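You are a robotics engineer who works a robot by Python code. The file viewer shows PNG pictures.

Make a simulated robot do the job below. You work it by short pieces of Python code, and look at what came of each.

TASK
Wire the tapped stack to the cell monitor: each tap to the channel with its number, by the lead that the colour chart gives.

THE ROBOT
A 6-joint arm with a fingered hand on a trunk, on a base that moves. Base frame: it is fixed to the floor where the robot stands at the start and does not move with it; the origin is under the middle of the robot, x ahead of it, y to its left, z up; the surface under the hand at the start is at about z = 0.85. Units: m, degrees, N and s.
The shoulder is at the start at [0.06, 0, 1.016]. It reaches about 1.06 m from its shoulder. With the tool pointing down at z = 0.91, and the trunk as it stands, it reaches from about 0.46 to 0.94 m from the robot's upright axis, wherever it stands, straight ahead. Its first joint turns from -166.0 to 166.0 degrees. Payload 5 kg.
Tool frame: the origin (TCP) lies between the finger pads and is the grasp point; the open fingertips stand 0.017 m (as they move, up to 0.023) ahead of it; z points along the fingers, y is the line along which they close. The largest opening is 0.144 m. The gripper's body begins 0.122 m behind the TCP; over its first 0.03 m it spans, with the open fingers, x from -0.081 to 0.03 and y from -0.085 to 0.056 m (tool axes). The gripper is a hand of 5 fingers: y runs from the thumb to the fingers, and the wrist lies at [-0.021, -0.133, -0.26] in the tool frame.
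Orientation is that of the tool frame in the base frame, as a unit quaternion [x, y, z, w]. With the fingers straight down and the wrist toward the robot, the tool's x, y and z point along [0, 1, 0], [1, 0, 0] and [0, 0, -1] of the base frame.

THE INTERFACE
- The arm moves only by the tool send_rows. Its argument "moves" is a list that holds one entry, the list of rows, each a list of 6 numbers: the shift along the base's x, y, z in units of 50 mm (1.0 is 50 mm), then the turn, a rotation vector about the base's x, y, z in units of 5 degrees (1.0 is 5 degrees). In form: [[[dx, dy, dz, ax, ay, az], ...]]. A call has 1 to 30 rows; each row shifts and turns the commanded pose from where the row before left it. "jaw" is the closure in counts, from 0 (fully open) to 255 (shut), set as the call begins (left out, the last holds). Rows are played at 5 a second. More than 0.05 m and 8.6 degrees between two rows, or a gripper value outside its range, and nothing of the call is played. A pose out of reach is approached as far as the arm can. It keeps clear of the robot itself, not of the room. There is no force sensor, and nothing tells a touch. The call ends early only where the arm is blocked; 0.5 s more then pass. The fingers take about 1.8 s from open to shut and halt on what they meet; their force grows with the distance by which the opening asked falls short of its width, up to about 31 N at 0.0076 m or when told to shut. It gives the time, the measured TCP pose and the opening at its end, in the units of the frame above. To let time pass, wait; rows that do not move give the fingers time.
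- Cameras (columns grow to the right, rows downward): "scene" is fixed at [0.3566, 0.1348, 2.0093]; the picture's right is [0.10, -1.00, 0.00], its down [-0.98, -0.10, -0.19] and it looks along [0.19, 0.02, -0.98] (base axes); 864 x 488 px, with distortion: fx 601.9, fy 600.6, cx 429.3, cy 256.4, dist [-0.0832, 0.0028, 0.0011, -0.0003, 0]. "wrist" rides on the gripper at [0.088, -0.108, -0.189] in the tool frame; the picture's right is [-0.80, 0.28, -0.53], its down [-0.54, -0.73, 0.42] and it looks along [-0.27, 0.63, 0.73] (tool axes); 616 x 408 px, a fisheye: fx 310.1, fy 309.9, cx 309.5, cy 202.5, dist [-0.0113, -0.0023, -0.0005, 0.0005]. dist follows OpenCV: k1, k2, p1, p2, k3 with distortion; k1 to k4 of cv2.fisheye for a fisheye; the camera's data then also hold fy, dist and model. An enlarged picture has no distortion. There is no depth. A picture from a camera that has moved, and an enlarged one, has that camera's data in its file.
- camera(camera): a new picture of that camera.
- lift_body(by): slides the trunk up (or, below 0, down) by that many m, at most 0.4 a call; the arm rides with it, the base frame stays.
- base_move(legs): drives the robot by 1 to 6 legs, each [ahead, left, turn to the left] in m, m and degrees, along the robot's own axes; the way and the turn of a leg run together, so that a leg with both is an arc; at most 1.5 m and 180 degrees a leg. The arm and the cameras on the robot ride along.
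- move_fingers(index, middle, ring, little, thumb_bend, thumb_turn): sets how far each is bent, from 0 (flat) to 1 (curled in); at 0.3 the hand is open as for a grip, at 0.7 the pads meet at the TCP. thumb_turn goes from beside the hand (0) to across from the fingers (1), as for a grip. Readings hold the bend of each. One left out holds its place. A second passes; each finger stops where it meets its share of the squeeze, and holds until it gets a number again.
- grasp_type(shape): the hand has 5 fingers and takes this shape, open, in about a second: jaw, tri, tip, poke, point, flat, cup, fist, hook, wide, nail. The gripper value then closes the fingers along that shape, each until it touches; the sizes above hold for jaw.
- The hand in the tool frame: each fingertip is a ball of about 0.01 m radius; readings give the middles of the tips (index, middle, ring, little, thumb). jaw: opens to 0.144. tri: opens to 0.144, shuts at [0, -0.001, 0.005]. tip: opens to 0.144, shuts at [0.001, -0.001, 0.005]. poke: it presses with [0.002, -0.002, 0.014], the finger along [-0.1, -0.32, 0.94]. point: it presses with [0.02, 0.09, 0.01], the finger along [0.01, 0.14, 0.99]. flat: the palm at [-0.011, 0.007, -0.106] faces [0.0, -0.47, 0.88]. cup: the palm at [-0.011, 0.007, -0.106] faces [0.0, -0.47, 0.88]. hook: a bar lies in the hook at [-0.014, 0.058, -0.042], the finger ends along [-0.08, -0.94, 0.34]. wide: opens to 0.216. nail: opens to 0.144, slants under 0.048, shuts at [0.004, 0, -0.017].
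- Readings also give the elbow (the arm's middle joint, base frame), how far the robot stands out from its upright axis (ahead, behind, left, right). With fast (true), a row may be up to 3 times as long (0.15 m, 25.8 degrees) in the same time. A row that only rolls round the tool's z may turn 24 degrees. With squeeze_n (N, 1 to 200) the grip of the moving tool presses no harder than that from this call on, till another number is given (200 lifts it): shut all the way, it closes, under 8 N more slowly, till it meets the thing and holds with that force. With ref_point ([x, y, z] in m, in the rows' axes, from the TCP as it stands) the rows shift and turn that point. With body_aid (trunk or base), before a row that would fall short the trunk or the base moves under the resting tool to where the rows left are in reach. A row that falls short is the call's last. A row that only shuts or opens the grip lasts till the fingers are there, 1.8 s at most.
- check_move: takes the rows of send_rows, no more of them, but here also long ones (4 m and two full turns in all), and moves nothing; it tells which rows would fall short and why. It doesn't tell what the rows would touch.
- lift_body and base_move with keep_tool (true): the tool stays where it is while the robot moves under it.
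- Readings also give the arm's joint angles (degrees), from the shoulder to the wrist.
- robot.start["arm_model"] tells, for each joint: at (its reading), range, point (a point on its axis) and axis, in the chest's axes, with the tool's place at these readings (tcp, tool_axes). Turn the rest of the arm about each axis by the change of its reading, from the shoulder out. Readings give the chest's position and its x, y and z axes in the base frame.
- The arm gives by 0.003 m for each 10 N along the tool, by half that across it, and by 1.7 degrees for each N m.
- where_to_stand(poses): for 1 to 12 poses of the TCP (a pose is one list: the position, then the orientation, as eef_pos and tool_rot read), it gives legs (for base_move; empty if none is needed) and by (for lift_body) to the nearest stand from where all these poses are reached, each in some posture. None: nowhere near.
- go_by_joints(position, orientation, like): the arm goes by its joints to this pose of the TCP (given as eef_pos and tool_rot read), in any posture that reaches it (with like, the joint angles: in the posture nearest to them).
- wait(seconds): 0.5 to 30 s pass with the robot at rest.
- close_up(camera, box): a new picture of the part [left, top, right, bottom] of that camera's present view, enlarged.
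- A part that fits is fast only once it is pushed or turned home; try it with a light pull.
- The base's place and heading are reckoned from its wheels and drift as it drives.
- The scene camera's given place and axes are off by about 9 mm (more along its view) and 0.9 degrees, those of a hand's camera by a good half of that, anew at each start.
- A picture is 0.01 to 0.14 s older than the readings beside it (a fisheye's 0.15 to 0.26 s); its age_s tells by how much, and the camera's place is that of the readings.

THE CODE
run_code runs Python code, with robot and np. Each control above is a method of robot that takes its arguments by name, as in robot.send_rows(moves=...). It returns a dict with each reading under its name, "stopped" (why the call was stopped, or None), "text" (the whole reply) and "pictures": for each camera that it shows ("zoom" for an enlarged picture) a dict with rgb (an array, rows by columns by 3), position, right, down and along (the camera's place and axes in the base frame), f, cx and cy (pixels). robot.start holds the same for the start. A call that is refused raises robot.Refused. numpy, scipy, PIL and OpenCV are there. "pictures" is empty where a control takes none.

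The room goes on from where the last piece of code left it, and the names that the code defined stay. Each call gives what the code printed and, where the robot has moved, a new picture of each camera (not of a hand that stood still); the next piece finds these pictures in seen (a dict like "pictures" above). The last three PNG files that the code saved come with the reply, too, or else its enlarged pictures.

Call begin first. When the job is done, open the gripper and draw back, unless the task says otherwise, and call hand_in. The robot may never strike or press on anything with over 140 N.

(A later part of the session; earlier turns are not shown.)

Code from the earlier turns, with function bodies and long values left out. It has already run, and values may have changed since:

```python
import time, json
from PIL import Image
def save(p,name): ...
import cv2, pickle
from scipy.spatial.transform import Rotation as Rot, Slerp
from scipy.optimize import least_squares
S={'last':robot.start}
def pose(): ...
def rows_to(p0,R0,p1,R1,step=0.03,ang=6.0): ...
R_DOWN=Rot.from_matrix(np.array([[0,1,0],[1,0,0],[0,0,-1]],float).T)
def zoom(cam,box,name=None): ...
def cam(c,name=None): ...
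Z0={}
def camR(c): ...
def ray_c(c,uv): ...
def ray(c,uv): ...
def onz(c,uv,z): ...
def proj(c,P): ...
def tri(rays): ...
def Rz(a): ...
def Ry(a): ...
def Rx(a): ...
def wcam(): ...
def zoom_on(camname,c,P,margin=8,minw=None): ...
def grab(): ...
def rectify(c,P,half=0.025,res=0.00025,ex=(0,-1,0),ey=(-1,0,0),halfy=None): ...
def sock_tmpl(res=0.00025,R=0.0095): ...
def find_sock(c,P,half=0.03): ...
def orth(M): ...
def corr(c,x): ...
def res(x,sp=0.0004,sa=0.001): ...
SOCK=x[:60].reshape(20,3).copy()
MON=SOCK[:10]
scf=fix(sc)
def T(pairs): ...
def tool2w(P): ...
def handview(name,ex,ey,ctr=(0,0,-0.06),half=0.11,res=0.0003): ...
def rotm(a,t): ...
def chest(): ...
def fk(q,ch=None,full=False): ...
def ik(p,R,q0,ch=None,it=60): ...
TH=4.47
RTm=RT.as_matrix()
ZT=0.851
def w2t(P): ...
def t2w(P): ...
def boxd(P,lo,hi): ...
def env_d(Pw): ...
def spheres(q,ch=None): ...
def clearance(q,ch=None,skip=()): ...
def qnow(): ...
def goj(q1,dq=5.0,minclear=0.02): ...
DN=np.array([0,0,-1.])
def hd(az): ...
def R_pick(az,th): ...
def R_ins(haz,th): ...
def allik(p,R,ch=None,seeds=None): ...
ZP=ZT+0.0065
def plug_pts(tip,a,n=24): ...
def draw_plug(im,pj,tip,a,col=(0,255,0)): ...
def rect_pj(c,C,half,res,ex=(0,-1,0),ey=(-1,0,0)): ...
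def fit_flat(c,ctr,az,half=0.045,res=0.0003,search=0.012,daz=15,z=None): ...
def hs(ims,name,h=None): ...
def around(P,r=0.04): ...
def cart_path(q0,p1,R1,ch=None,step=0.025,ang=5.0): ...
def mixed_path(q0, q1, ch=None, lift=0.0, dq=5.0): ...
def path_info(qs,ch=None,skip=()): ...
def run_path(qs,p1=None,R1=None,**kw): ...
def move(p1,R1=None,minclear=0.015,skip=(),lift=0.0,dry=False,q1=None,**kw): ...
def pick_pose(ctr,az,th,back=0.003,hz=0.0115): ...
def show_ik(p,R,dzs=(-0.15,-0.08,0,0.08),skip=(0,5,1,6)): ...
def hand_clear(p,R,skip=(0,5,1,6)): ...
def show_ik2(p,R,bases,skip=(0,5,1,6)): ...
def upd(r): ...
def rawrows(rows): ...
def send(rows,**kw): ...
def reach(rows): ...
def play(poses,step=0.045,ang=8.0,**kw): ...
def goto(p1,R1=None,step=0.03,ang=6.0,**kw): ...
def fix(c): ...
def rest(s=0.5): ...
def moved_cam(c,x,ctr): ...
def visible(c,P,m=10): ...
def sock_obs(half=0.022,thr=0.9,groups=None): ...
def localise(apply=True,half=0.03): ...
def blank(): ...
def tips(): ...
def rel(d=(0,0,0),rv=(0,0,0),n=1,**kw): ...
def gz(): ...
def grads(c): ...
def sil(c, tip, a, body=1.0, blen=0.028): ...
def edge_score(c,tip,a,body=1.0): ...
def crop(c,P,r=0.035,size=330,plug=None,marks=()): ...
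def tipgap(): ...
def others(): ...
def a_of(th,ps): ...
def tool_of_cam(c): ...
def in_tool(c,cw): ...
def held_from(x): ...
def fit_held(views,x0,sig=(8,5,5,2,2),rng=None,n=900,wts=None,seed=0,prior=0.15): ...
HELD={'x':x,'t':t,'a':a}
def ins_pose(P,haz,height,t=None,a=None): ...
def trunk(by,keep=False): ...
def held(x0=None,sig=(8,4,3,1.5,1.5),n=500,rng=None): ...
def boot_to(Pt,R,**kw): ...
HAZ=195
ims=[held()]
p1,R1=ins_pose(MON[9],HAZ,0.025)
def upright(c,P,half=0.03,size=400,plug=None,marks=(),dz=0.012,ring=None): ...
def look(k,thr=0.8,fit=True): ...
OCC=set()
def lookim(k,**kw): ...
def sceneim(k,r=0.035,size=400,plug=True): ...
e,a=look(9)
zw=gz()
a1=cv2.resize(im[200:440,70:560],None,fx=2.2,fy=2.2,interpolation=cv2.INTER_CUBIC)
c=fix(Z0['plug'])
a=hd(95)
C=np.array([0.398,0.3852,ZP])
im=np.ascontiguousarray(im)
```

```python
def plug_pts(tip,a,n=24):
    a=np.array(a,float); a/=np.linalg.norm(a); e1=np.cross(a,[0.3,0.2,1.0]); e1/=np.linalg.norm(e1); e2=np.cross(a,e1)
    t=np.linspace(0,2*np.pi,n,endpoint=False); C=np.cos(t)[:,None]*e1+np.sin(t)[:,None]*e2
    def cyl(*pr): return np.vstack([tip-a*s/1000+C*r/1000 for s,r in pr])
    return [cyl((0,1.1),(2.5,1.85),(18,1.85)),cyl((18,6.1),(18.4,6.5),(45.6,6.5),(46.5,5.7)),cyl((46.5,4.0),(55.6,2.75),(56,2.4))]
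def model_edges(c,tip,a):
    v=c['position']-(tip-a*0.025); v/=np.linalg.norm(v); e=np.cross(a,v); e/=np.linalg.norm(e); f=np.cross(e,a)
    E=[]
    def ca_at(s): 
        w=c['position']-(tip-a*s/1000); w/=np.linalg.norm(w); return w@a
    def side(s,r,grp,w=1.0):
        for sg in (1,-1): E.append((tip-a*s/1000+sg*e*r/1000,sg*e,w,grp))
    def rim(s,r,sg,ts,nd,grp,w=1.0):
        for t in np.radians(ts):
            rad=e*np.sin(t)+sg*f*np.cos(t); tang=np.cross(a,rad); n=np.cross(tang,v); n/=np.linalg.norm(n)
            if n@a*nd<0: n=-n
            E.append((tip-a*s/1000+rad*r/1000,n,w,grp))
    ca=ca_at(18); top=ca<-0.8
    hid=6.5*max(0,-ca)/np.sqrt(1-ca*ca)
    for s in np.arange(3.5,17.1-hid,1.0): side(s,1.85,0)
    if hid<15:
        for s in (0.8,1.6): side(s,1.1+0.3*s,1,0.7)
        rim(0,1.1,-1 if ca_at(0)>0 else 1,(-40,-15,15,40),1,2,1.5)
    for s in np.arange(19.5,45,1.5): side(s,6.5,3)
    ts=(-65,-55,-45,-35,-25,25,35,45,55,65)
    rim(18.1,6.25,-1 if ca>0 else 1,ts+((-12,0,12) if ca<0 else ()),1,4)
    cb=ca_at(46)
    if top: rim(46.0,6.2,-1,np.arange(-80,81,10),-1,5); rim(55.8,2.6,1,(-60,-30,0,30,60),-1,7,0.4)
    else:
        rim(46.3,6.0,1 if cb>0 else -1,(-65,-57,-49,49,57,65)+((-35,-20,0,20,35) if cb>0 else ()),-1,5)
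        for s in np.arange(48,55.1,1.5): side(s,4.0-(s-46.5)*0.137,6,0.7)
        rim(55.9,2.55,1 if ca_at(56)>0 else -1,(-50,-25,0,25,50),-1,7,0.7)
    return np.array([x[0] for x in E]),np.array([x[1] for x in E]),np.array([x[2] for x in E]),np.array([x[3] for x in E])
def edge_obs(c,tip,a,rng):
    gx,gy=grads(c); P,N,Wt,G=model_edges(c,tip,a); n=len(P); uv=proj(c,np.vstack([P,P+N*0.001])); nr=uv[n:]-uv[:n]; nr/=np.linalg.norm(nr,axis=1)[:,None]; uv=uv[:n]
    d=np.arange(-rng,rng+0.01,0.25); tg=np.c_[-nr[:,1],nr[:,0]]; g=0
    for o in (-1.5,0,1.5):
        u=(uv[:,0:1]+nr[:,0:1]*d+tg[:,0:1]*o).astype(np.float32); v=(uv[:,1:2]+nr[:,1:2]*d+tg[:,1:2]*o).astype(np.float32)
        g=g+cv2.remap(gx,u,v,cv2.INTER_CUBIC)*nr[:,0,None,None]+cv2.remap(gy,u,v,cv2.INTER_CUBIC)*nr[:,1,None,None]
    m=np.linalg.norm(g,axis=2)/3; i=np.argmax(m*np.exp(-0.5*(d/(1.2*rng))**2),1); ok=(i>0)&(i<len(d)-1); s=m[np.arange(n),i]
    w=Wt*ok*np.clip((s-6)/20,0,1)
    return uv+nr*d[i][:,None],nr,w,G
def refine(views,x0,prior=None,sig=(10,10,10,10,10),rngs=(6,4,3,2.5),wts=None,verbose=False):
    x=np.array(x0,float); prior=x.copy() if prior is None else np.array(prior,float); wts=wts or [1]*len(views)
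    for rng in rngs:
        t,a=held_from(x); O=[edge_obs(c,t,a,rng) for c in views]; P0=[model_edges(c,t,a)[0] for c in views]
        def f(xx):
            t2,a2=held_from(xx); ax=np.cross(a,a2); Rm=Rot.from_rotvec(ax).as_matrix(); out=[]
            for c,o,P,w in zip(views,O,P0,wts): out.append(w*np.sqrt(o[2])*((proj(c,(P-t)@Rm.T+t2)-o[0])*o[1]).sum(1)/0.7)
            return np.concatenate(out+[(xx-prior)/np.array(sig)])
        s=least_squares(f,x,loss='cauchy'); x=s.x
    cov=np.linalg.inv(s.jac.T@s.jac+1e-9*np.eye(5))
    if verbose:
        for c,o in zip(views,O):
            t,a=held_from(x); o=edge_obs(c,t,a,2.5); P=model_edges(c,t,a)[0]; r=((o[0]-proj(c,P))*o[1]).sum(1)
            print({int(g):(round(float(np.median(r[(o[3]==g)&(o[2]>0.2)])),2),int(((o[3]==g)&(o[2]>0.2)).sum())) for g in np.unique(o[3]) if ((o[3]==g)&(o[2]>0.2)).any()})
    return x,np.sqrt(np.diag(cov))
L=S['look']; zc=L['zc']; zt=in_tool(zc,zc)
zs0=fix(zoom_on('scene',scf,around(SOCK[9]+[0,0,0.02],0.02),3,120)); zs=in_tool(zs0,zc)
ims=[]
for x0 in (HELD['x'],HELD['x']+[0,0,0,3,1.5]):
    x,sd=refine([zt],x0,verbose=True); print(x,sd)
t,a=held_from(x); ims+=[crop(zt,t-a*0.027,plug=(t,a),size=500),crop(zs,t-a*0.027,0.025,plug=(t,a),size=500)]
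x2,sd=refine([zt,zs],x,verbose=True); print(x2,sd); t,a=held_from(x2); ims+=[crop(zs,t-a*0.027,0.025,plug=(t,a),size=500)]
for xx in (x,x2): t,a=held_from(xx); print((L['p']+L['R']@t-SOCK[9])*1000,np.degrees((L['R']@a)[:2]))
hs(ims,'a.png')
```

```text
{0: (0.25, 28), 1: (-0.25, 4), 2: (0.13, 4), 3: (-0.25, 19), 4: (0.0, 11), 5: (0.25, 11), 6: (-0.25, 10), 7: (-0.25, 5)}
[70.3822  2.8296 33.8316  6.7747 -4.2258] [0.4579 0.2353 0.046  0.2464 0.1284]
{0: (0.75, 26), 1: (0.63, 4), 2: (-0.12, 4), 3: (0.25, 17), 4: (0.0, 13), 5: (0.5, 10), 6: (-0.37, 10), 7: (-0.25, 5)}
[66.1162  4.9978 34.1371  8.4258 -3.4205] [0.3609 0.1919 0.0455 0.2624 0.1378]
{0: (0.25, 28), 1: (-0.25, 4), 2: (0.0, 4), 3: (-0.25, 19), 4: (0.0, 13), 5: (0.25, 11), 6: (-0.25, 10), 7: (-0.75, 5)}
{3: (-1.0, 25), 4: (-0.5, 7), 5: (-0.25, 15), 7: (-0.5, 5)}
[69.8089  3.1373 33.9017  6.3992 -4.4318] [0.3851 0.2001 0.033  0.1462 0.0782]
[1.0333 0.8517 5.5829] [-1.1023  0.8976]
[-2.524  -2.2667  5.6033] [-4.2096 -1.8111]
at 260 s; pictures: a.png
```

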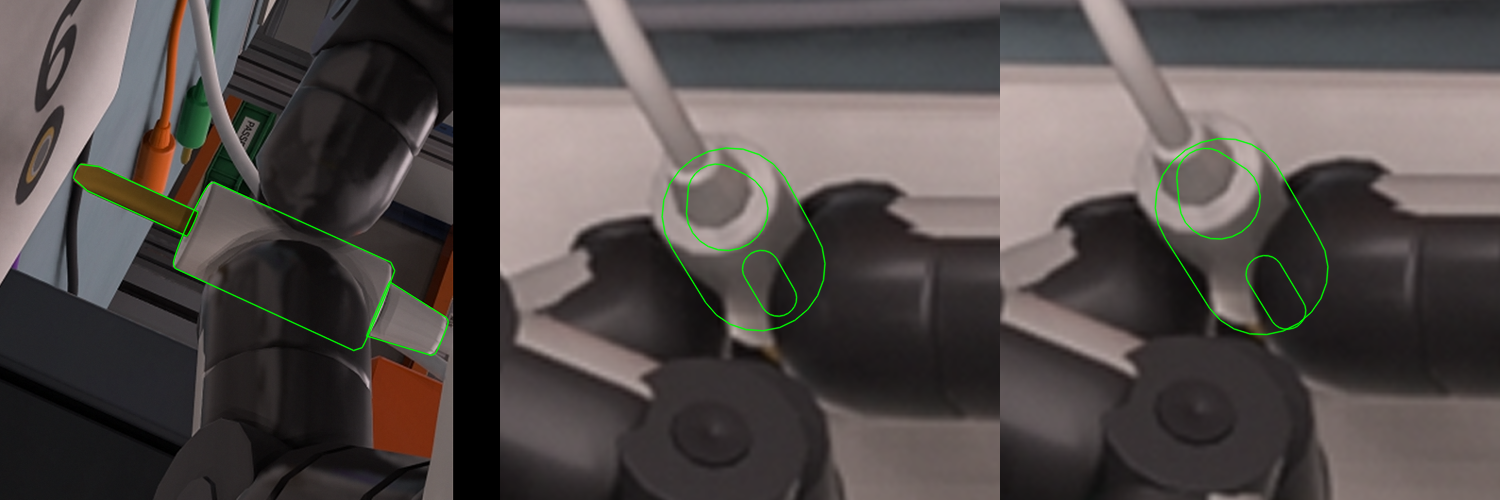

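```python
def edge_obs(c,tip,a,rng):
    gx,gy=grads(c); P,N,Wt,G=model_edges(c,tip,a); n=len(P); uv=proj(c,np.vstack([P,P+N*0.001])); nr=uv[n:]-uv[:n]; nr/=np.linalg.norm(nr,axis=1)[:,None]; uv=uv[:n]
    d=np.arange(-rng,rng+0.01,0.5); tg=np.c_[-nr[:,1],nr[:,0]]; g=0
    for o in (-1.5,0,1.5):
        u=(uv[:,0:1]+nr[:,0:1]*d+tg[:,0:1]*o).astype(np.float32); v=(uv[:,1:2]+nr[:,1:2]*d+tg[:,1:2]*o).astype(np.float32)
        g=g+cv2.remap(gx,u,v,cv2.INTER_CUBIC)*nr[:,0,None,None]+cv2.remap(gy,u,v,cv2.INTER_CUBIC)*nr[:,1,None,None]
    m=np.linalg.norm(g,axis=2)/3
    pk=np.zeros_like(m); pk[:,1:-1]=m[:,1:-1]*((m[:,1:-1]>=m[:,:-2])&(m[:,1:-1]>=m[:,2:]))
    i=np.argmax(np.sqrt(pk)*np.exp(-0.5*(d/(0.9*rng))**2),1); ok=(i>0); i=np.clip(i,1,len(d)-2); I=np.arange(n); s=m[I,i]
    den=m[I,i-1]-2*s+m[I,i+1]; dd=d[i]+0.5*np.clip(0.5*(m[I,i-1]-m[I,i+1])/np.where(np.abs(den)<1e-6,-1e-6,den),-1,1)
    w=Wt*ok*np.clip((s-6)/20,0,1)
    return uv+nr*dd[:,None],nr,w,G
ims=[]
for x0 in (HELD['x'],HELD['x']+[0,0,0,3,1.5],np.array([69,3,34,9.5,-2.8])):
    x,sd=refine([zt],x0,rngs=(6,5,4,4,3,3,3),verbose=True); print(x,sd)
x2,sd=refine([zt,zs],[69,3,34,9.5,-2.8],rngs=(6,5,4,4,3,3,3),verbose=True,wts=[1,2]); print(x2,sd); t,a=held_from(x2)
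ims+=[crop(zt,t-a*0.027,plug=(t,a),size=500),crop(zs,t-a*0.027,0.025,plug=(t,a),size=500)]
for xx in (x,x2): t,a=held_from(xx); print((L['p']+L['R']@t-SOCK[9])*1000,np.degrees((L['R']@a)[:2]))
hs(ims,'a.png')
```

```text
{0: (0.84, 26), 1: (0.95, 4), 2: (-0.13, 4), 3: (0.17, 17), 4: (-0.02, 13), 5: (-0.13, 9), 6: (-0.4, 10), 7: (0.16, 5)}
[65.9951  5.0818 34.1735  8.6483 -3.2984] [0.3671 0.1961 0.0469 0.2772 0.1465]
{0: (0.84, 26), 1: (0.95, 4), 2: (-0.13, 4), 3: (0.15, 16), 4: (-0.02, 13), 5: (-0.13, 9), 6: (-0.4, 10), 7: (0.16, 5)}
[65.9951  5.0818 34.1737  8.6527 -3.296 ] [0.3669 0.196  0.0468 0.2777 0.1468]
{0: (0.47, 28), 1: (-0.29, 4), 2: (0.22, 4), 3: (-0.24, 19), 4: (0.07, 13), 5: (0.21, 9), 6: (-0.3, 10), 7: (0.01, 5)}
[70.1483  2.9502 33.8641  6.8795 -4.1722] [0.4486 0.2327 0.0472 0.2512 0.1316]
{0: (0.55, 28), 1: (0.19, 4), 2: (1.64, 3), 3: (0.07, 19), 4: (-0.2, 10), 5: (0.16, 9), 6: (0.53, 10), 7: (-0.5, 5)}
{3: (-0.65, 27), 4: (0.96, 6), 5: (0.11, 14), 7: (-0.05, 5)}
[73.4765  1.2039 33.1832  9.2686 -2.9138] [0.3    0.1647 0.06   0.0976 0.0522]
[-2.2906 -2.0572  5.5628] [-4.4914 -2.0749]
[-1.9005 -1.7292  5.6708] [-7.2689 -4.5657]
at 260 s; pictures: a.png
```

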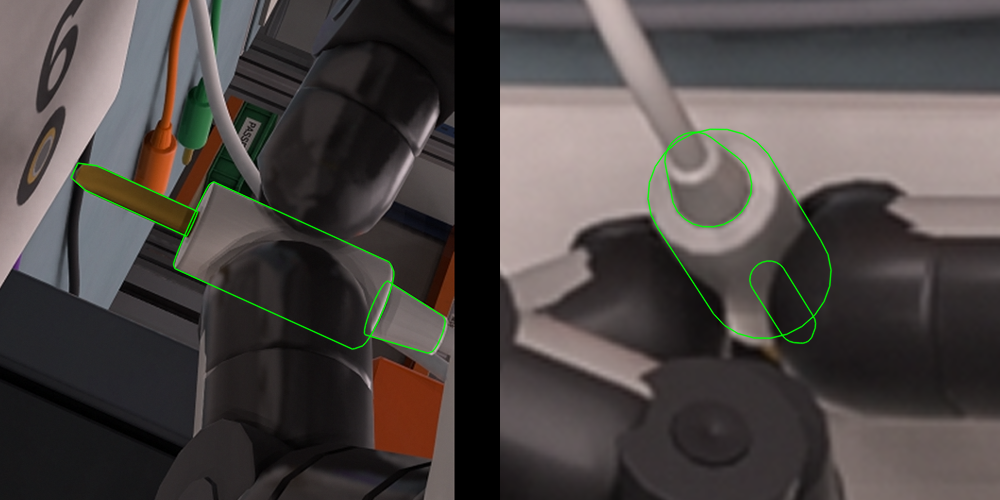

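```python
def refine2(zt,zs,p,R,x0,prior,sig,sd=0.7,rngs=(6,5,4,4,3,3),ws=2.0,d0=None):
    x=np.r_[x0,np.zeros(3) if d0 is None else d0]; prior=np.r_[prior,0,0,0]; sig=np.r_[sig,sd,sd,sd]
    def poses(x):
        t,a=held_from(x[:5]); return [(t,a),(p+x[5:]/1000+R@t,R@a)]
    V=[zt,zs] if zs is not None else [zt]
    for rng in rngs:
        PS=poses(x); O=[edge_obs(c,*ps,rng) for c,ps in zip(V,PS)]; P0=[model_edges(c,*ps)[0] for c,ps in zip(V,PS)]
        def f(xx):
            out=[]
            for c,o,P,w,(t,a),(t2,a2) in zip(V,O,P0,(1,ws),PS,poses(xx)):
                Rm=cv2.Rodrigues(np.cross(a,a2))[0]; r=((proj(c,(P-t)@Rm.T+t2)-o[0])*o[1]).sum(1)/0.8
                out.append(0.6*w*np.sqrt(o[2])*np.sign(r)*np.sqrt(np.log1p(r*r)))
            return np.concatenate(out+[(xx-prior)/sig])
        x=least_squares(f,x,max_nfev=15).x
    PS=poses(x); sc_=[]
    for c,ps in zip(V,PS):
        o=edge_obs(c,*ps,2.5); r=((proj(c,model_edges(c,*ps)[0])-o[0])*o[1]).sum(1); sc_.append(float((o[2]*np.exp(-0.5*(r/0.8)**2)).sum()))
    return x,sc_,sc_[0]+(ws*sc_[1] if zs is not None else 0)-0.5*np.sum(((x-prior)/sig)**2)
REG={'x':np.zeros(6)}
def register(k,z,thr=0.8):
    c=fix(wcam()); ctr=SOCK[k]; obs=[]
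    g=[j for j in (range(10) if k<10 else range(10,20)) if j not in OCC and visible(c,SOCK[j])[0] and (c['position'][2]-SOCK[j][2])/np.linalg.norm(c['position']-SOCK[j])>0.13]
    if g:
        z2=fix(zoom_on('wrist',c,SOCK[g],15,103))
        for j in g:
            for zz in (z,z2):
                if visible(zz,SOCK[j],40)[0]:
                    uv,s,Q=find_sock(zz,SOCK[j],0.018)
                    if s>thr: obs.append((zz,j,uv,Q)); break
    x0=REG['x']
    def f(x): return np.concatenate([(proj(moved_cam(zz,x,ctr),SOCK[j])[0]-uv)/(0.4*zz['f']/600) for zz,j,uv,Q in obs]+[(x[:3]-x0[:3]*0.6)/0.001,x[3:]/0.002])
    x=least_squares(f,x0,x_scale=0.001,loss='soft_l1').x
    if obs: REG['x']=x
    return moved_cam(z,x,ctr),[int(o[1]) for o in obs],x
def look(k,scene=True,multi=True,sig=(6,1.5,3,2.5,1.5),quiet=False):
    z=fix(zoom('wrist',[232,207,335,310]))
    if k is not None: zc,js,xr=register(k,z)
    else: zc,js,xr=z,[],np.zeros(6)
    zt=in_tool(z,z); p,R=tool_of_cam(zc)
    zs=fix(zoom_on('scene',scf,around(p+R@(HELD['t']-0.027*HELD['a']),0.02),3,120)) if scene else None
    x0=HELD['x'].copy(); prior=x0.copy(); prior[1]*=0.5
    starts=[x0]
    if multi:
        xc=fit_held([zt],prior,sig=sig,n=250)[0]; xc=np.array(xc)
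        starts=[x0,xc]+[xc+[0,0,0,o,0.53*o] for o in ((-2,2) if scene else ())]
    rs=[refine2(zt,zs,p,R,s,prior,sig,sd=0.5 if len(js)>1 else 1.0) for s in starts]
    x,sc_,tot=max(rs,key=lambda r:r[2]); t,a=held_from(x[:5]); HELD.update(x=x[:5],t=t,a=a)
    tip=p+x[5:]/1000+R@t; a=R@a; P=SOCK[k] if k is not None else tip; e=tip-P
    v=P-zc['position']; v[2]=0; v/=np.linalg.norm(v); l=np.cross([0,0,1],v)
    zc=dict(zc); zc['position']=zc['position']+x[5:]/1000
    if not quiet: print('look',js,'reg',np.round(xr[:3]*1000,1),'d',np.round(x[5:],1),'held',np.round(x[:5],1),np.round(sc_),'gap',tipgap(),'| err',np.round(e*1000,1),'far,left',np.round([e@v*1000,e@l*1000],1),'tilt',np.round(np.degrees(a[:2]),1))
    S['look']=dict(zc=zc,zs=zs,tip=tip,a=a,e=e,v=v,l=l,p=p,R=R,k=k)
    return e,a
def lookims(size=400,overlay=True):
    L=S['look']; k=L['k']; pl=(L['tip'],L['a']) if overlay else None; mid=L['tip']-0.027*L['a']
    if k is None: ims=[crop(L['zc'],mid,plug=pl,size=size)]
    else: ims=[upright(L['zc'],SOCK[k],half=0.036,dz=max(0.018,L['e'][2]+0.024),plug=pl,ring=SOCK[k],size=size)]
    if L['zs'] is not None: ims.append(crop(L['zs'],mid,0.025 if k is not None else 0.035,size,plug=pl,marks=[SOCK[k]] if k is not None else ()))
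    return ims
def align(height,keep_tilt=0.0,n=2):
    L=S['look']; rv=np.cross(L['a'],DN); ang=np.degrees(np.arcsin(np.linalg.norm(rv))); rv=rv/max(np.linalg.norm(rv),1e-9)*max(0,ang-keep_tilt)
    r_=L['R']@HELD['t']; d=-L['e']+[0,0,height]-(Rot.from_rotvec(rv,degrees=True).apply(r_)-r_)
    n=int(max(n,np.ceil(np.linalg.norm(rv)/4),np.ceil(np.linalg.norm(d)/0.012)))
    rel(d,rv,n=n); rest()
HELD['x']=x2
t0=time.time(); look(9); print(time.time()-t0)
print(hand_clear(*ins_pose(MON[9],HAZ,-0.018),skip=()))
align(0.005,keep_tilt=1.5); look(9); hs(lookims(),'a.png')
```

```text
look [0, 1, 2, 7, 8, 9] reg [ 1.   0.3 -0.3] d [-0.3 -0.2 -0.1] held [75.4  0.3 32.8  9.1 -3. ] [58. 29.] gap 25.3 | err [-3.2 -2.8  5.9] far,left [-4.3  0. ] tilt [-8.8 -5.9]
13.810920000076294
(0.0043, 'mon', 0)
look [] reg [ 0.6  0.2 -0.2] d [-0.4 -0.8 -0.3] held [75.1  0.4 32.8  9.5 -2.8] [61. 32.] gap 25.3 | err [ 0.6 -0.4  5.6] far,left [ 0.2 -0.6] tilt [-1.2 -0.5]
at 261 s; pictures: scene, wrist, a.png
```

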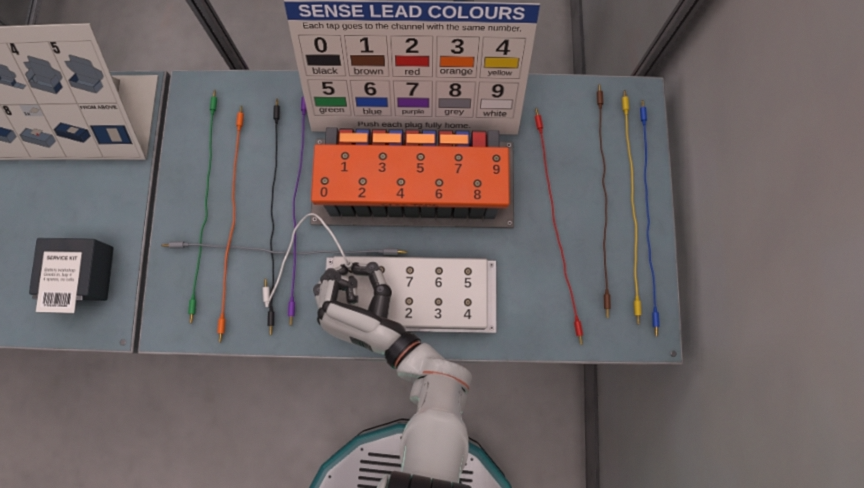

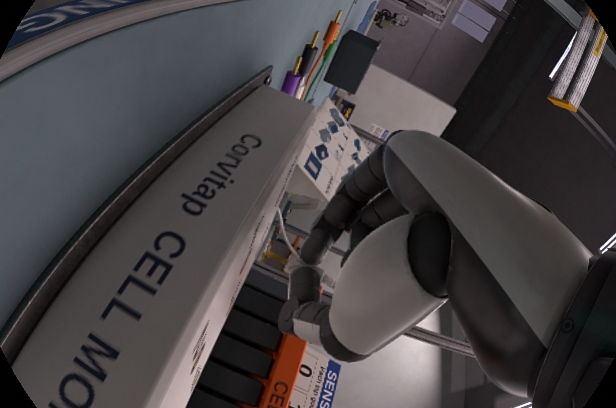

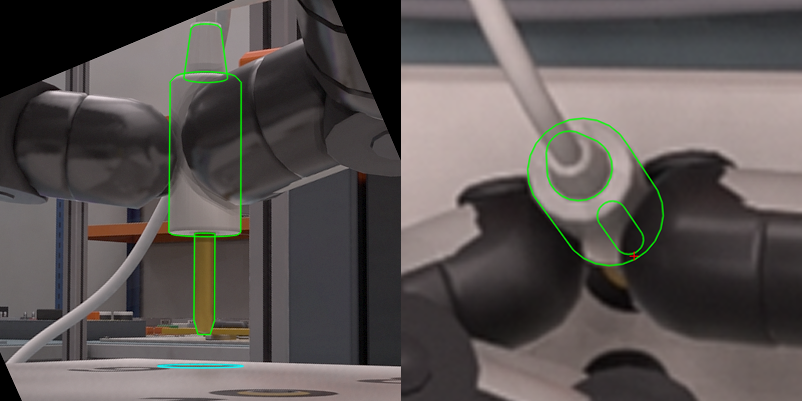

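```python
e=S['look']['e']
rel([-e[0],-e[1],-0.003]); rest()
rel([0,0,-0.007],n=3); rest(); look(9,multi=False); print(pose()[0],tips())
hs(lookims(),'a.png')
```

```text
look [] reg [ 0.6  0.2 -0.2] d [-0.5 -2.1 -0.6] held [75.1  0.2 32.8  9.2 -3. ] [55. 23.] gap 25.3 | err [-0.2  0.4 -5.2] far,left [0.2 0.4] tilt [-1.1 -0.9]
[0.5436 0.3049 0.9237] (array([ 0.0042,  0.0095, -0.0146]), array([ 0.0048, -0.0157, -0.0168]))
at 264 s; pictures: scene, wrist, a.png
```

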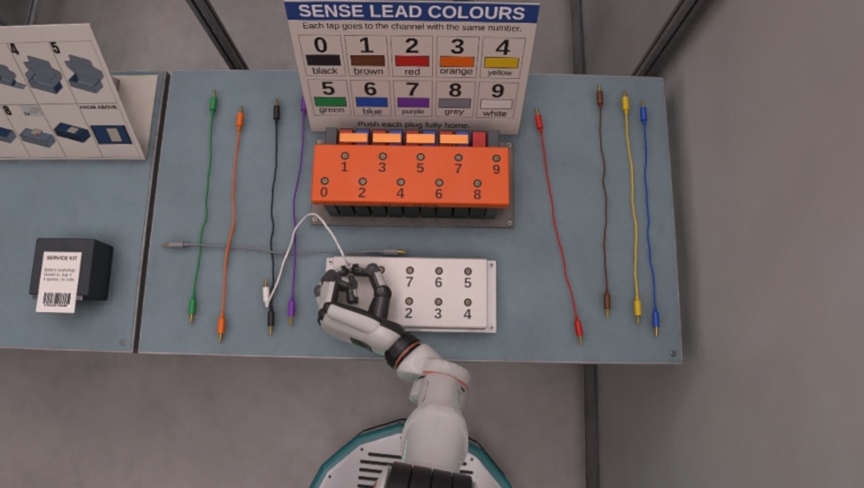

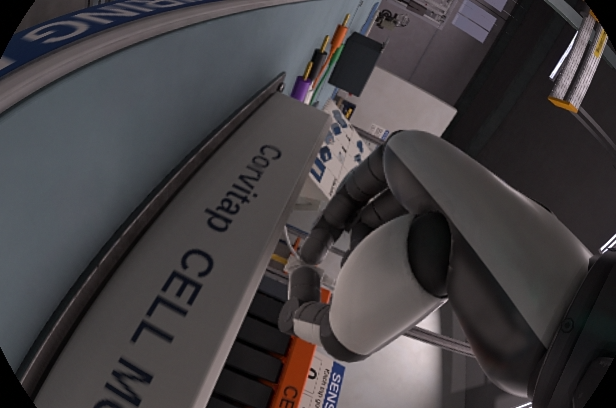

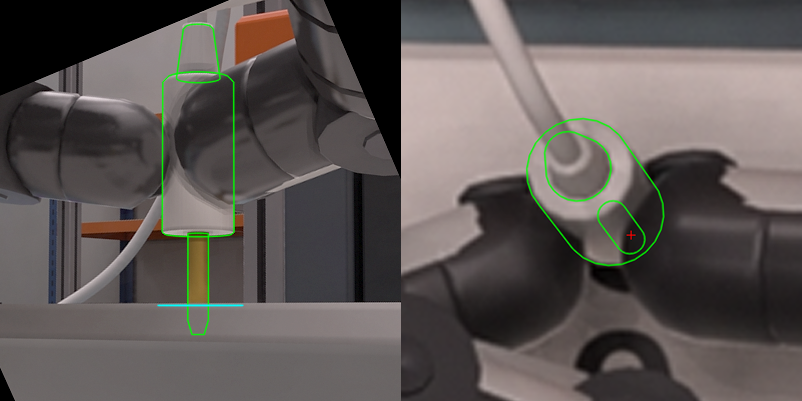

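```python
ims=[]
for k in range(3):
    rel([0,0,-0.004],n=2); rest(); look(9,multi=False); print(pose()[0],tips()); ims.append(lookims(overlay=False)[0])
hs(ims,'a.png')
```

```text
look [] reg [ 0.6  0.2 -0.2] d [ 0.8 -0.  -0.1] held [77.3 -1.6 32.5  8.4 -3.4] [34. 27.] gap 25.2 | err [-1.  -0.6 -7.4] far,left [-1.1  0.1] tilt [-2.9 -3.1]
[0.5433 0.306  0.9199] (array([ 0.0042,  0.0095, -0.0146]), array([ 0.0036, -0.0156, -0.0167]))
look [] reg [ 0.6  0.2 -0.2] d [ 0.5 -0.4 -0.3] held [74.5  0.5 32.4  8.6 -3.2] [25. 26.] gap 25.2 | err [ -0.3   0.3 -11.7] far,left [-0.   0.4] tilt [-0.7 -0.4]
[0.5419 0.3055 0.9167] (array([ 0.0042,  0.0095, -0.0146]), array([ 0.0036, -0.0156, -0.0167]))
look [] reg [ 0.6  0.2 -0.2] d [-0.3  0.5 -0. ] held [69.9  1.5 32.3  8.4 -3.5] [16. 26.] gap 24.9 | err [  1.    1.6 -13.8] far,left [1.8 0.5] tilt [3.6 1.6]
[0.5428 0.3053 0.9132] (array([ 0.0042,  0.0095, -0.0146]), array([ 0.0034, -0.0152, -0.0173]))
at 268 s; pictures: scene, wrist, a.png
```

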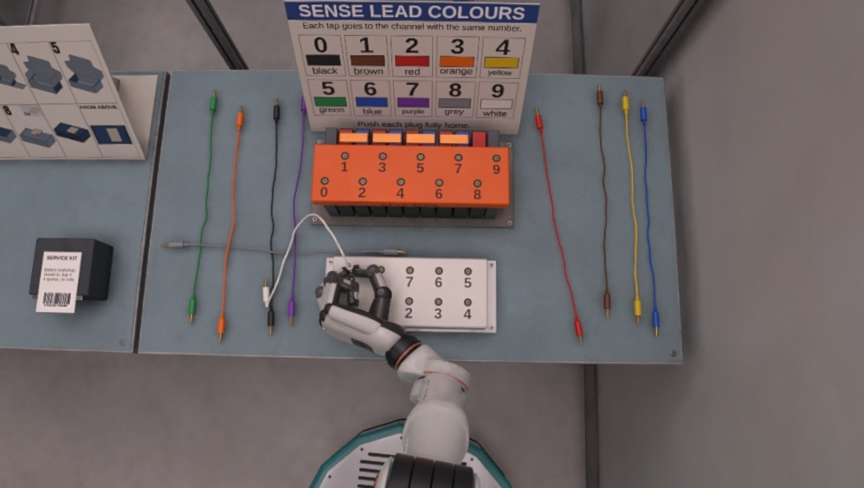

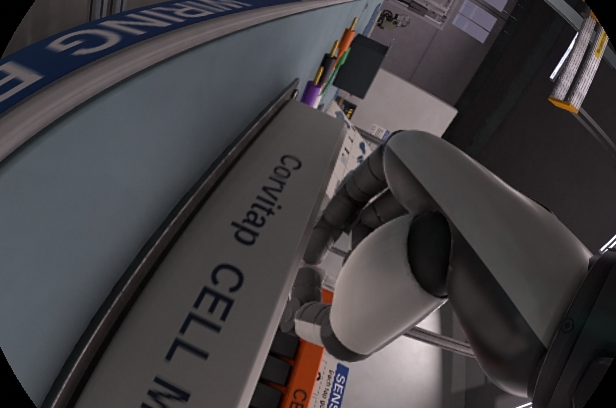

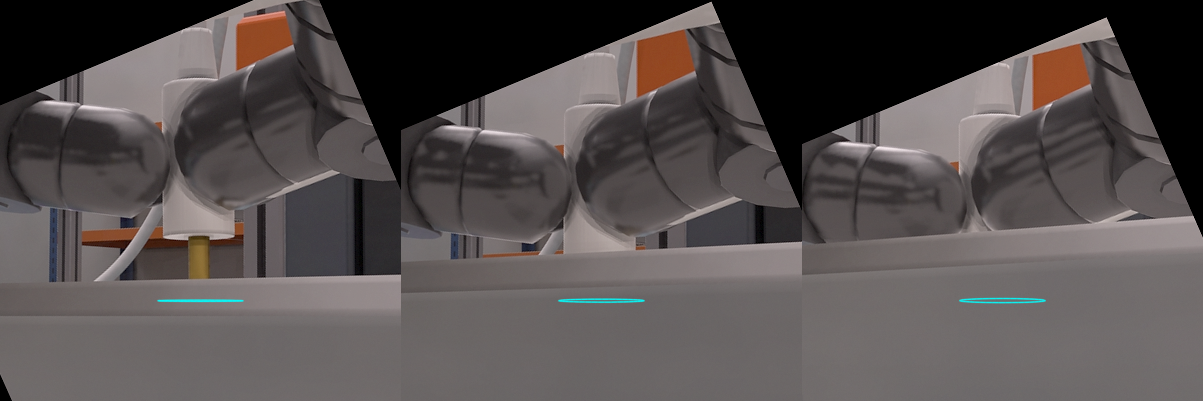

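```python
def camz():
    z=fix(zoom('wrist',[232,207,335,310])); p,R=tool_of_cam(z); return p,R,z
ims=[]
rel(squeeze_n=18)
for k in range(4):
    rel([0,0,-0.002]); rest(); p,R,z=camz(); print('pinch z over panel',round(((p+R@np.array([0.004,0,-0.017]))[2]-MON[9][2])*1000,1),pose()[0],tips(),tipgap())
    ims.append(upright(z,SOCK[9],half=0.03,dz=0.02,size=330,marks=[SOCK[9]+[0,0,0.0285],SOCK[9]+[0,0,0.038]]))
hs(ims,'a.png')
```

```text
pinch z over panel 16.5 [0.5431 0.3055 0.9128] (array([ 0.0058,  0.0101, -0.0146]), array([ 0.0037, -0.0146, -0.017 ])) 24.9
pinch z over panel 16.0 [0.5432 0.3047 0.9104] (array([ 0.0058,  0.0101, -0.0146]), array([ 0.0037, -0.0146, -0.017 ])) 24.9
pinch z over panel 13.3 [0.5427 0.3051 0.9069] (array([ 0.0058,  0.0101, -0.0146]), array([ 0.0037, -0.0146, -0.017 ])) 24.9
pinch z over panel 13.1 [0.5428 0.3051 0.9067] (array([ 0.0058,  0.0101, -0.0146]), array([ 0.0037, -0.0146, -0.017 ])) 24.9
at 273 s; pictures: scene, wrist, a.png
```

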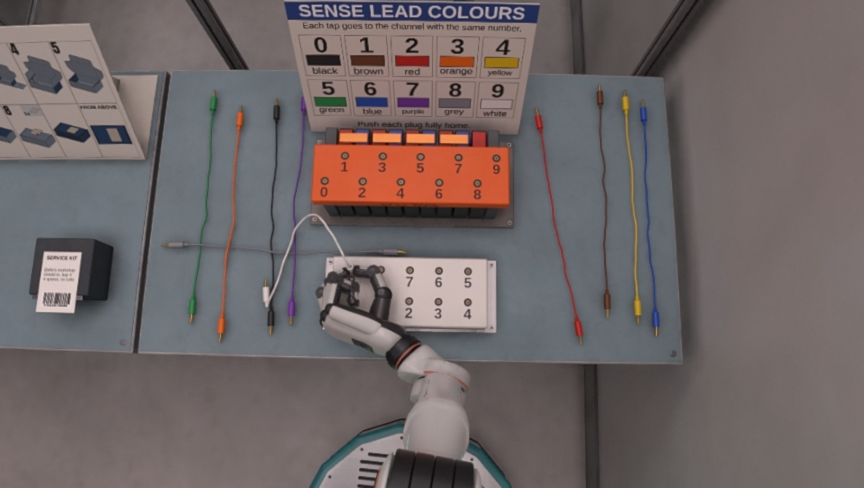

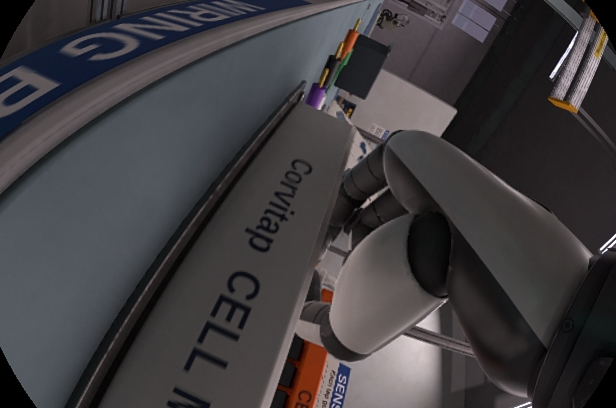

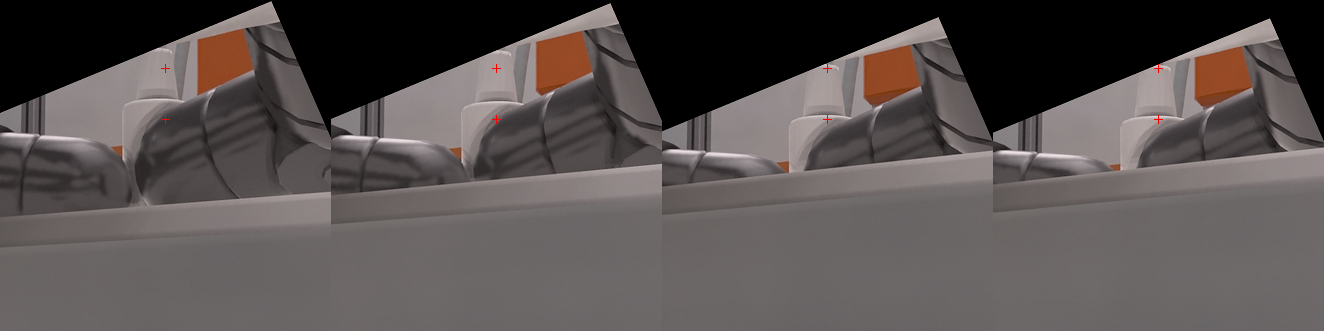

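```python
rel([0,0,0.004]); rel(jaw=212,squeeze_n=10); rest()
rel(hd(HAZ)*0.012+[0,0,0.006],n=2); rel(hd(HAZ)*0.02+[0,0,0.03],n=3); rest()
OCC.add(9)
def seat(k,size=400):
    c=fix(wcam()); z=fix(zoom_on('wrist',c,around(SOCK[k]+[0,0,0.015],0.01),3,103)); zc,js,x=register(k,z)
    print('seat view',k,js,np.round(x[:3]*1000,1))
    return upright(zc,SOCK[k],half=0.028,dz=0.017,size=size,plug=(SOCK[k]-[0,0,0.018],DN)),upright(zc,SOCK[k],half=0.028,dz=0.017,size=size)
hs(list(seat(9)),'a.png')
```

```text
seat view 9 [] [ 0.6  0.2 -0.2]
at 278 s; pictures: scene, wrist, a.png
```

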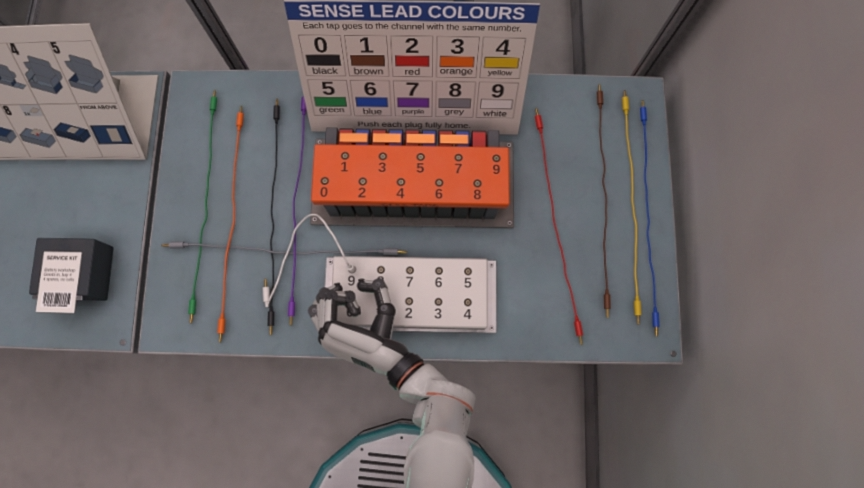

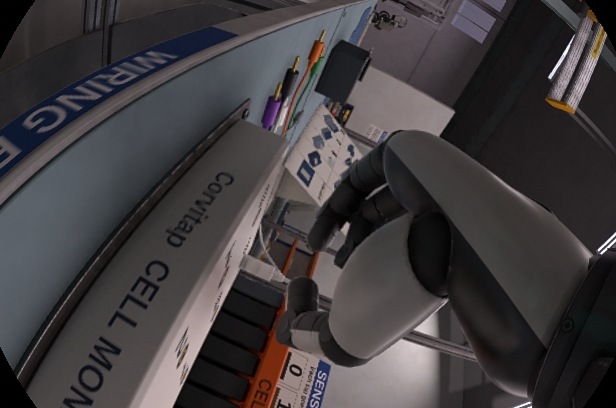

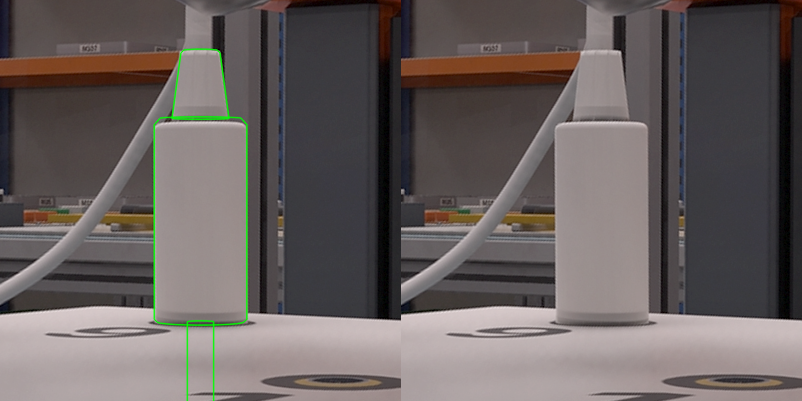

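```python
def plug_pts(tip,a,n=24):
    a=np.array(a,float); a/=np.linalg.norm(a); e1=np.cross(a,[0.3,0.2,1.0]); e1/=np.linalg.norm(e1); e2=np.cross(a,e1)
    t=np.linspace(0,2*np.pi,n,endpoint=False); C=np.cos(t)[:,None]*e1+np.sin(t)[:,None]*e2
    def cyl(*pr): return np.vstack([tip-a*s/1000+C*r/1000 for s,r in pr])
    return [cyl((0,1.1),(2.5,1.9),(18,1.9)),cyl((18,6.1),(18.4,6.5),(45.3,6.5),(46,5.8)),cyl((46,4.0),(55.6,2.75),(56,2.4))]
import inspect
_env0=env_d
def env_d(Pw):
    out=_env0(Pw)
    for k in OCC:
        d=np.atleast_2d(Pw)-SOCK[k]; out['plug%d'%k]=np.hypot(np.hypot(d[:,0],d[:,1]),np.maximum(d[:,2]-0.036,0))-0.0065
    return out
rel([0,0,0.05],n=3)
move([0.52,0.22,1.13],Rz(45)*R_DOWN); rest(); localise()
def topview(c,Pt,half=0.12,res=0.0004,halfy=None,z=None,grid=0.05):
    C=t2w([Pt[0],Pt[1],z or ZP]); im,W=rectify(c,C,half,res,-RTm[:,1],-RTm[:,0],halfy); im=np.ascontiguousarray(im); H,Wd=im.shape[:2]
    for u in np.arange(0.3,1.05,grid):
        y=int(H/2-(u-Pt[0])/res)
        if 0<y<H: cv2.line(im,(0,y),(8,y),(255,255,0),1); cv2.putText(im,'%.2f'%u,(10,y+4),0,0.4,(255,255,0),1)
    for v in np.arange(-0.45,0.8,grid):
        x=int(Wd/2-(v-Pt[1])/res)
        if 0<x<Wd: cv2.line(im,(x,0),(x,8),(255,255,0),1); cv2.putText(im,'%.2f'%v,(x-14,20),0,0.4,(255,255,0),1)
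    return im
def sview(Pt,half=0.12,halfy=None,res=0.0004,z=None):
    hy=halfy or half; B=t2w([[Pt[0]+a*hy,Pt[1]+b*half,z or ZP] for a in(-1,1) for b in(-1,1)])
    return topview(fix(zoom_on('scene',scf,B,1)),Pt,half,res,halfy,z)
c=fix(wcam())
hs([sview((0.55,0.43),0.14,res=0.0005),zoom_on('wrist',c,around(t2w([0.53,0.42,ZP]),0.08),3)['rgb']],'a.png',560)
```

```text
localise n 10 shift mm [-0.1 -0.2  0.9] deg [-0.   -0.01  0.02] rms 0.28
at 291 s; pictures: scene, wrist, a.png
```

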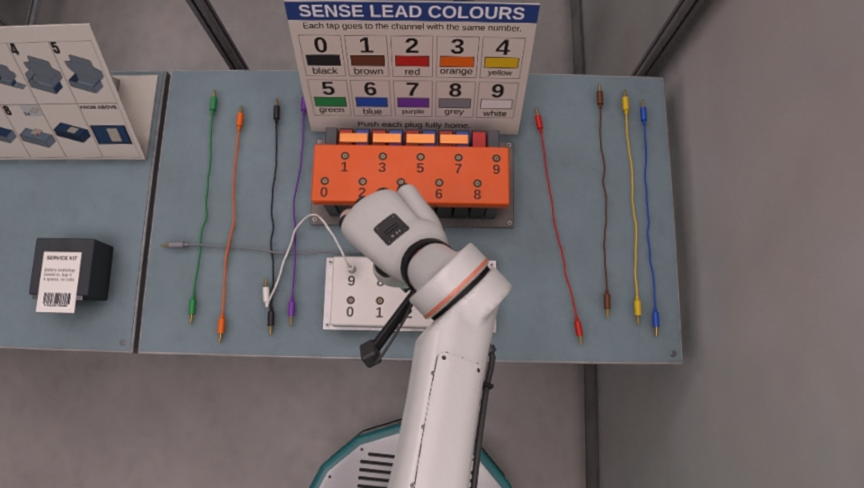

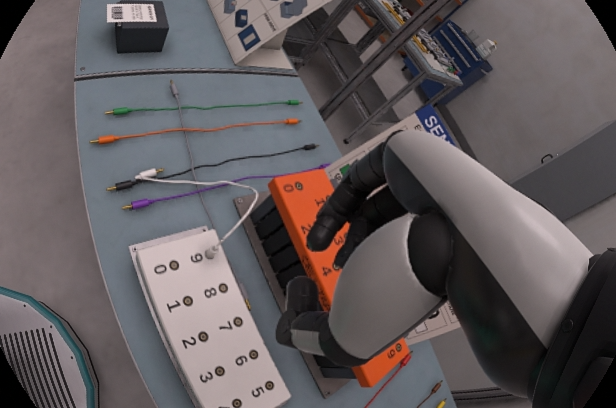

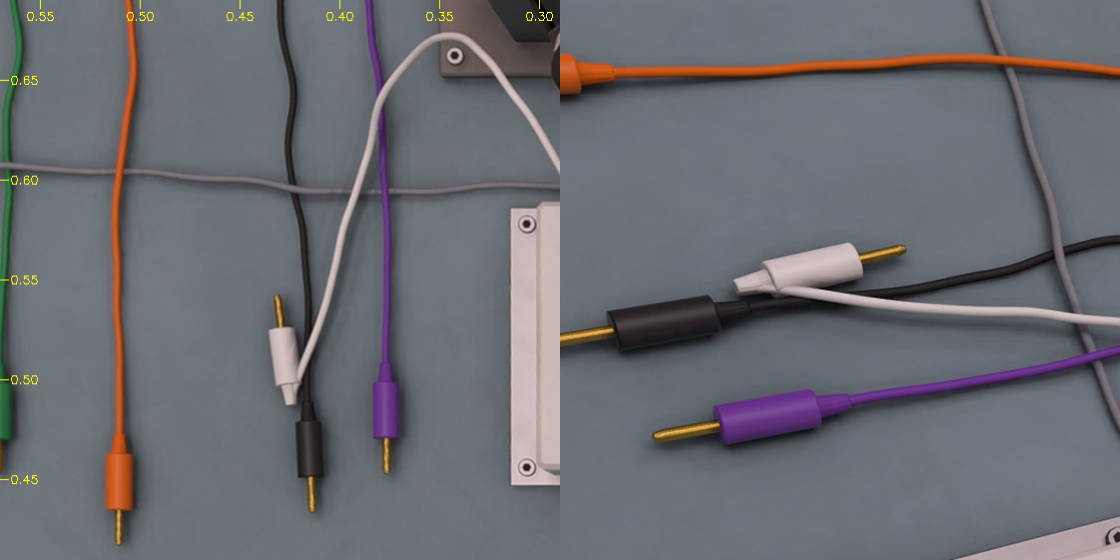

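```python
r=upd(robot.grasp_type(shape='poke')); print(r['fingertips'])
FT=np.array(r['fingertips'][0])
Rp=Rz(10)*R_DOWN
def ball_pose(u,v,h,R=None):
    R=R or Rp; return t2w([u,v,ZT+h])-R.apply(FT),R
move(*ball_pose(0.535,0.419,0.12)); move(*ball_pose(0.535,0.419,0.035),minclear=-1); rest()
print(w2t(tool2w(S['last']['fingertips'][0])),qnow())
c=fix(wcam()); z=fix(zoom_on('wrist',c,around(t2w([0.52,0.425,ZP]),0.05),3))
hs([topview(z,(0.52,0.425),0.05,0.0002,grid=0.02),z['rgb']],'a.png',500)
```

```text
[[0.0017, 0.0091, 0.0069], [-0.0121, -0.0052, -0.0651], [-0.0364, -0.0111, -0.0709], [-0.055, -0.013, -0.0805], [0.0141, -0.0001, -0.0562]]
[0.5253 0.4188 0.8913] [-32.7  28.    0.  115.1 -85.5  15.7  96.4]
at 297 s; pictures: scene, wrist, a.png
```

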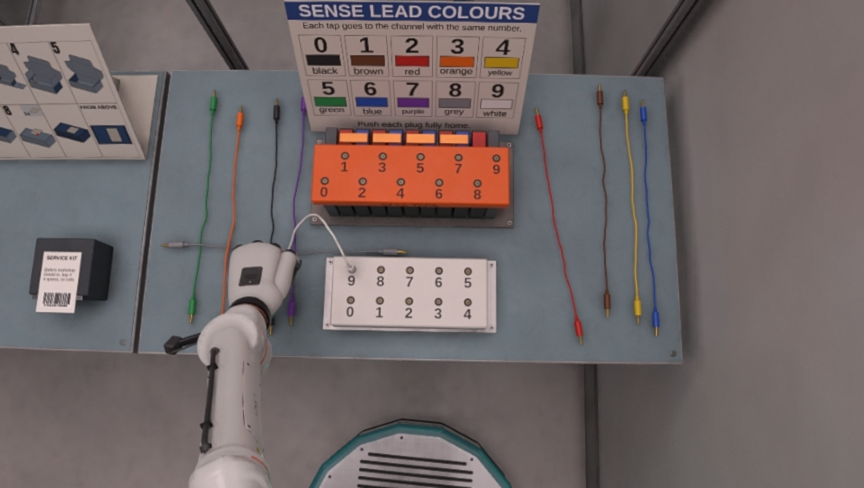

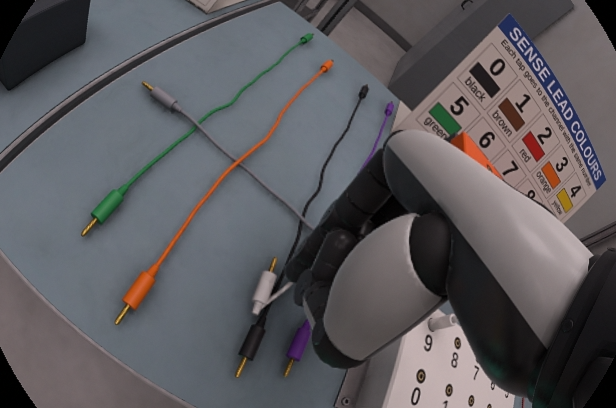

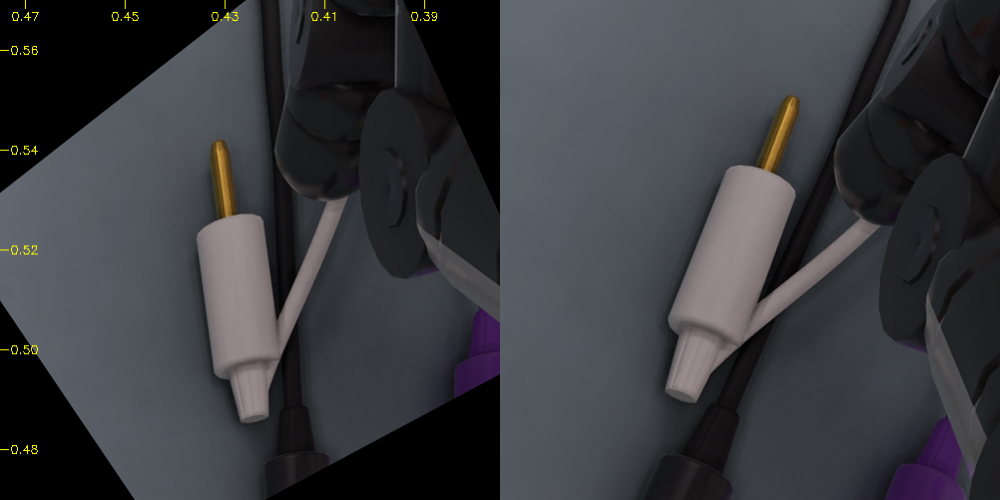

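```python
rel([0,0,0.03],n=2); trunk(-0.17,True); rest(); FT=np.array(S['last']['fingertips'][0]); print(FT,qnow(),pose()[0])
goto(*ball_pose(0.536,0.418,0.03)); rest(); print(w2t(tool2w(FT)))
ims=[]
def snap(Pt,half=0.06):
    c=fix(wcam()); z=fix(zoom_on('wrist',c,around(t2w([Pt[0],Pt[1],ZP]),half),3)); return topview(z,Pt,half,half/200,grid=0.02)
goto(*ball_pose(0.536,0.418,0.016),step=0.006); rest(); print(w2t(tool2w(FT))); ims.append(snap((0.52,0.44)))
goto(*ball_pose(0.534,0.428,0.0135),step=0.004); goto(*ball_pose(0.528,0.44,0.0125),step=0.004); rest(); print(w2t(tool2w(FT))); ims.append(snap((0.52,0.44)))
hs(ims,'a.png')
```

```text
[0.0028 0.0007 0.0038] [-32.6   9.5   0.  108.  -36.3  35.4  33.8] [0.4915 0.4543 0.9221]
[0.5363 0.42   0.8823]
[0.5347 0.4168 0.8662]
[0.5294 0.4414 0.864 ]
at 309 s; pictures: scene, wrist, a.png
```

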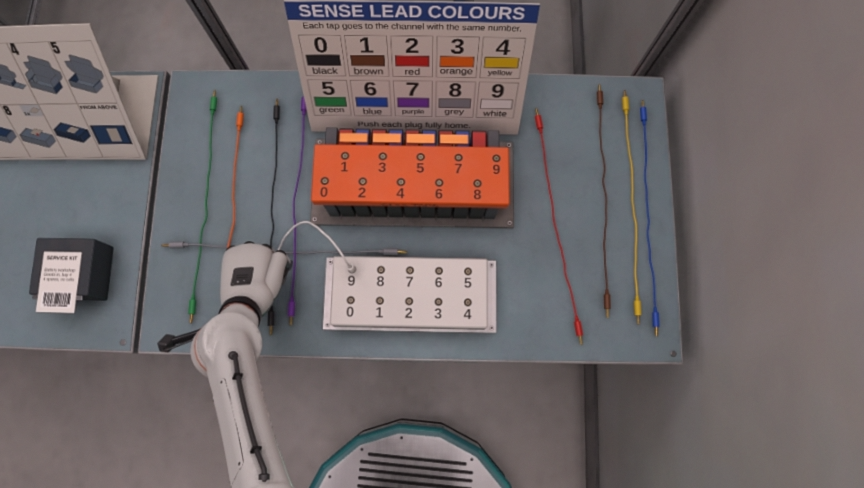

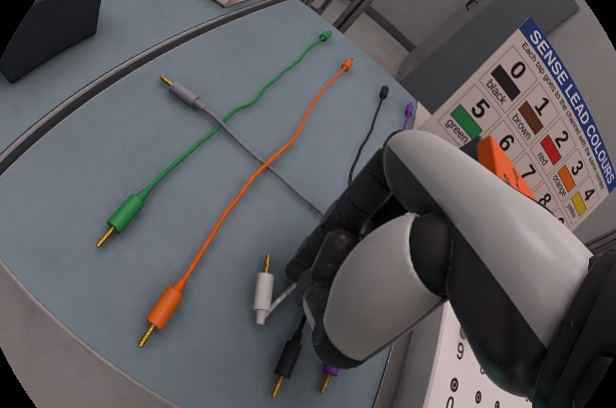

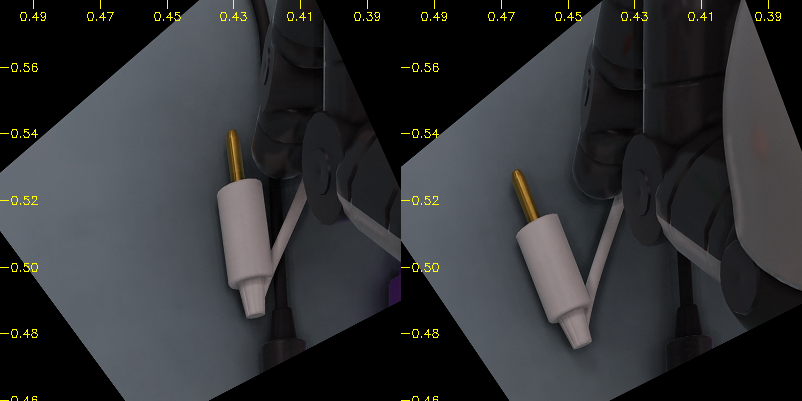

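```python
ims=[]
rel([0,0,0.025],n=3); rest()
def flat(Pt,azt,cams='w',search=0.012,daz=15):
    P=t2w([Pt[0],Pt[1],ZP])
    z=fix(zoom_on('wrist',fix(wcam()),around(P),3,103)) if cams=='w' else fix(zoom_on('scene',scf,around(P),3,120))
    f=fit_flat(z,P,azt+TH,search=search,daz=daz); print('flat',cams,np.round(w2t(f[0])[:2],4),'az_t',round(f[1]-TH,1),'score',round(f[2],1)); return f
f=flat((0.498,0.455),20); ims.append(snap((0.51,0.45)))
hs(ims+[f[3]],'a.png')
```

```text
flat w [0.4986 0.4566] az_t 21.0 score 10.2
at 310 s; pictures: scene, wrist, a.png
```

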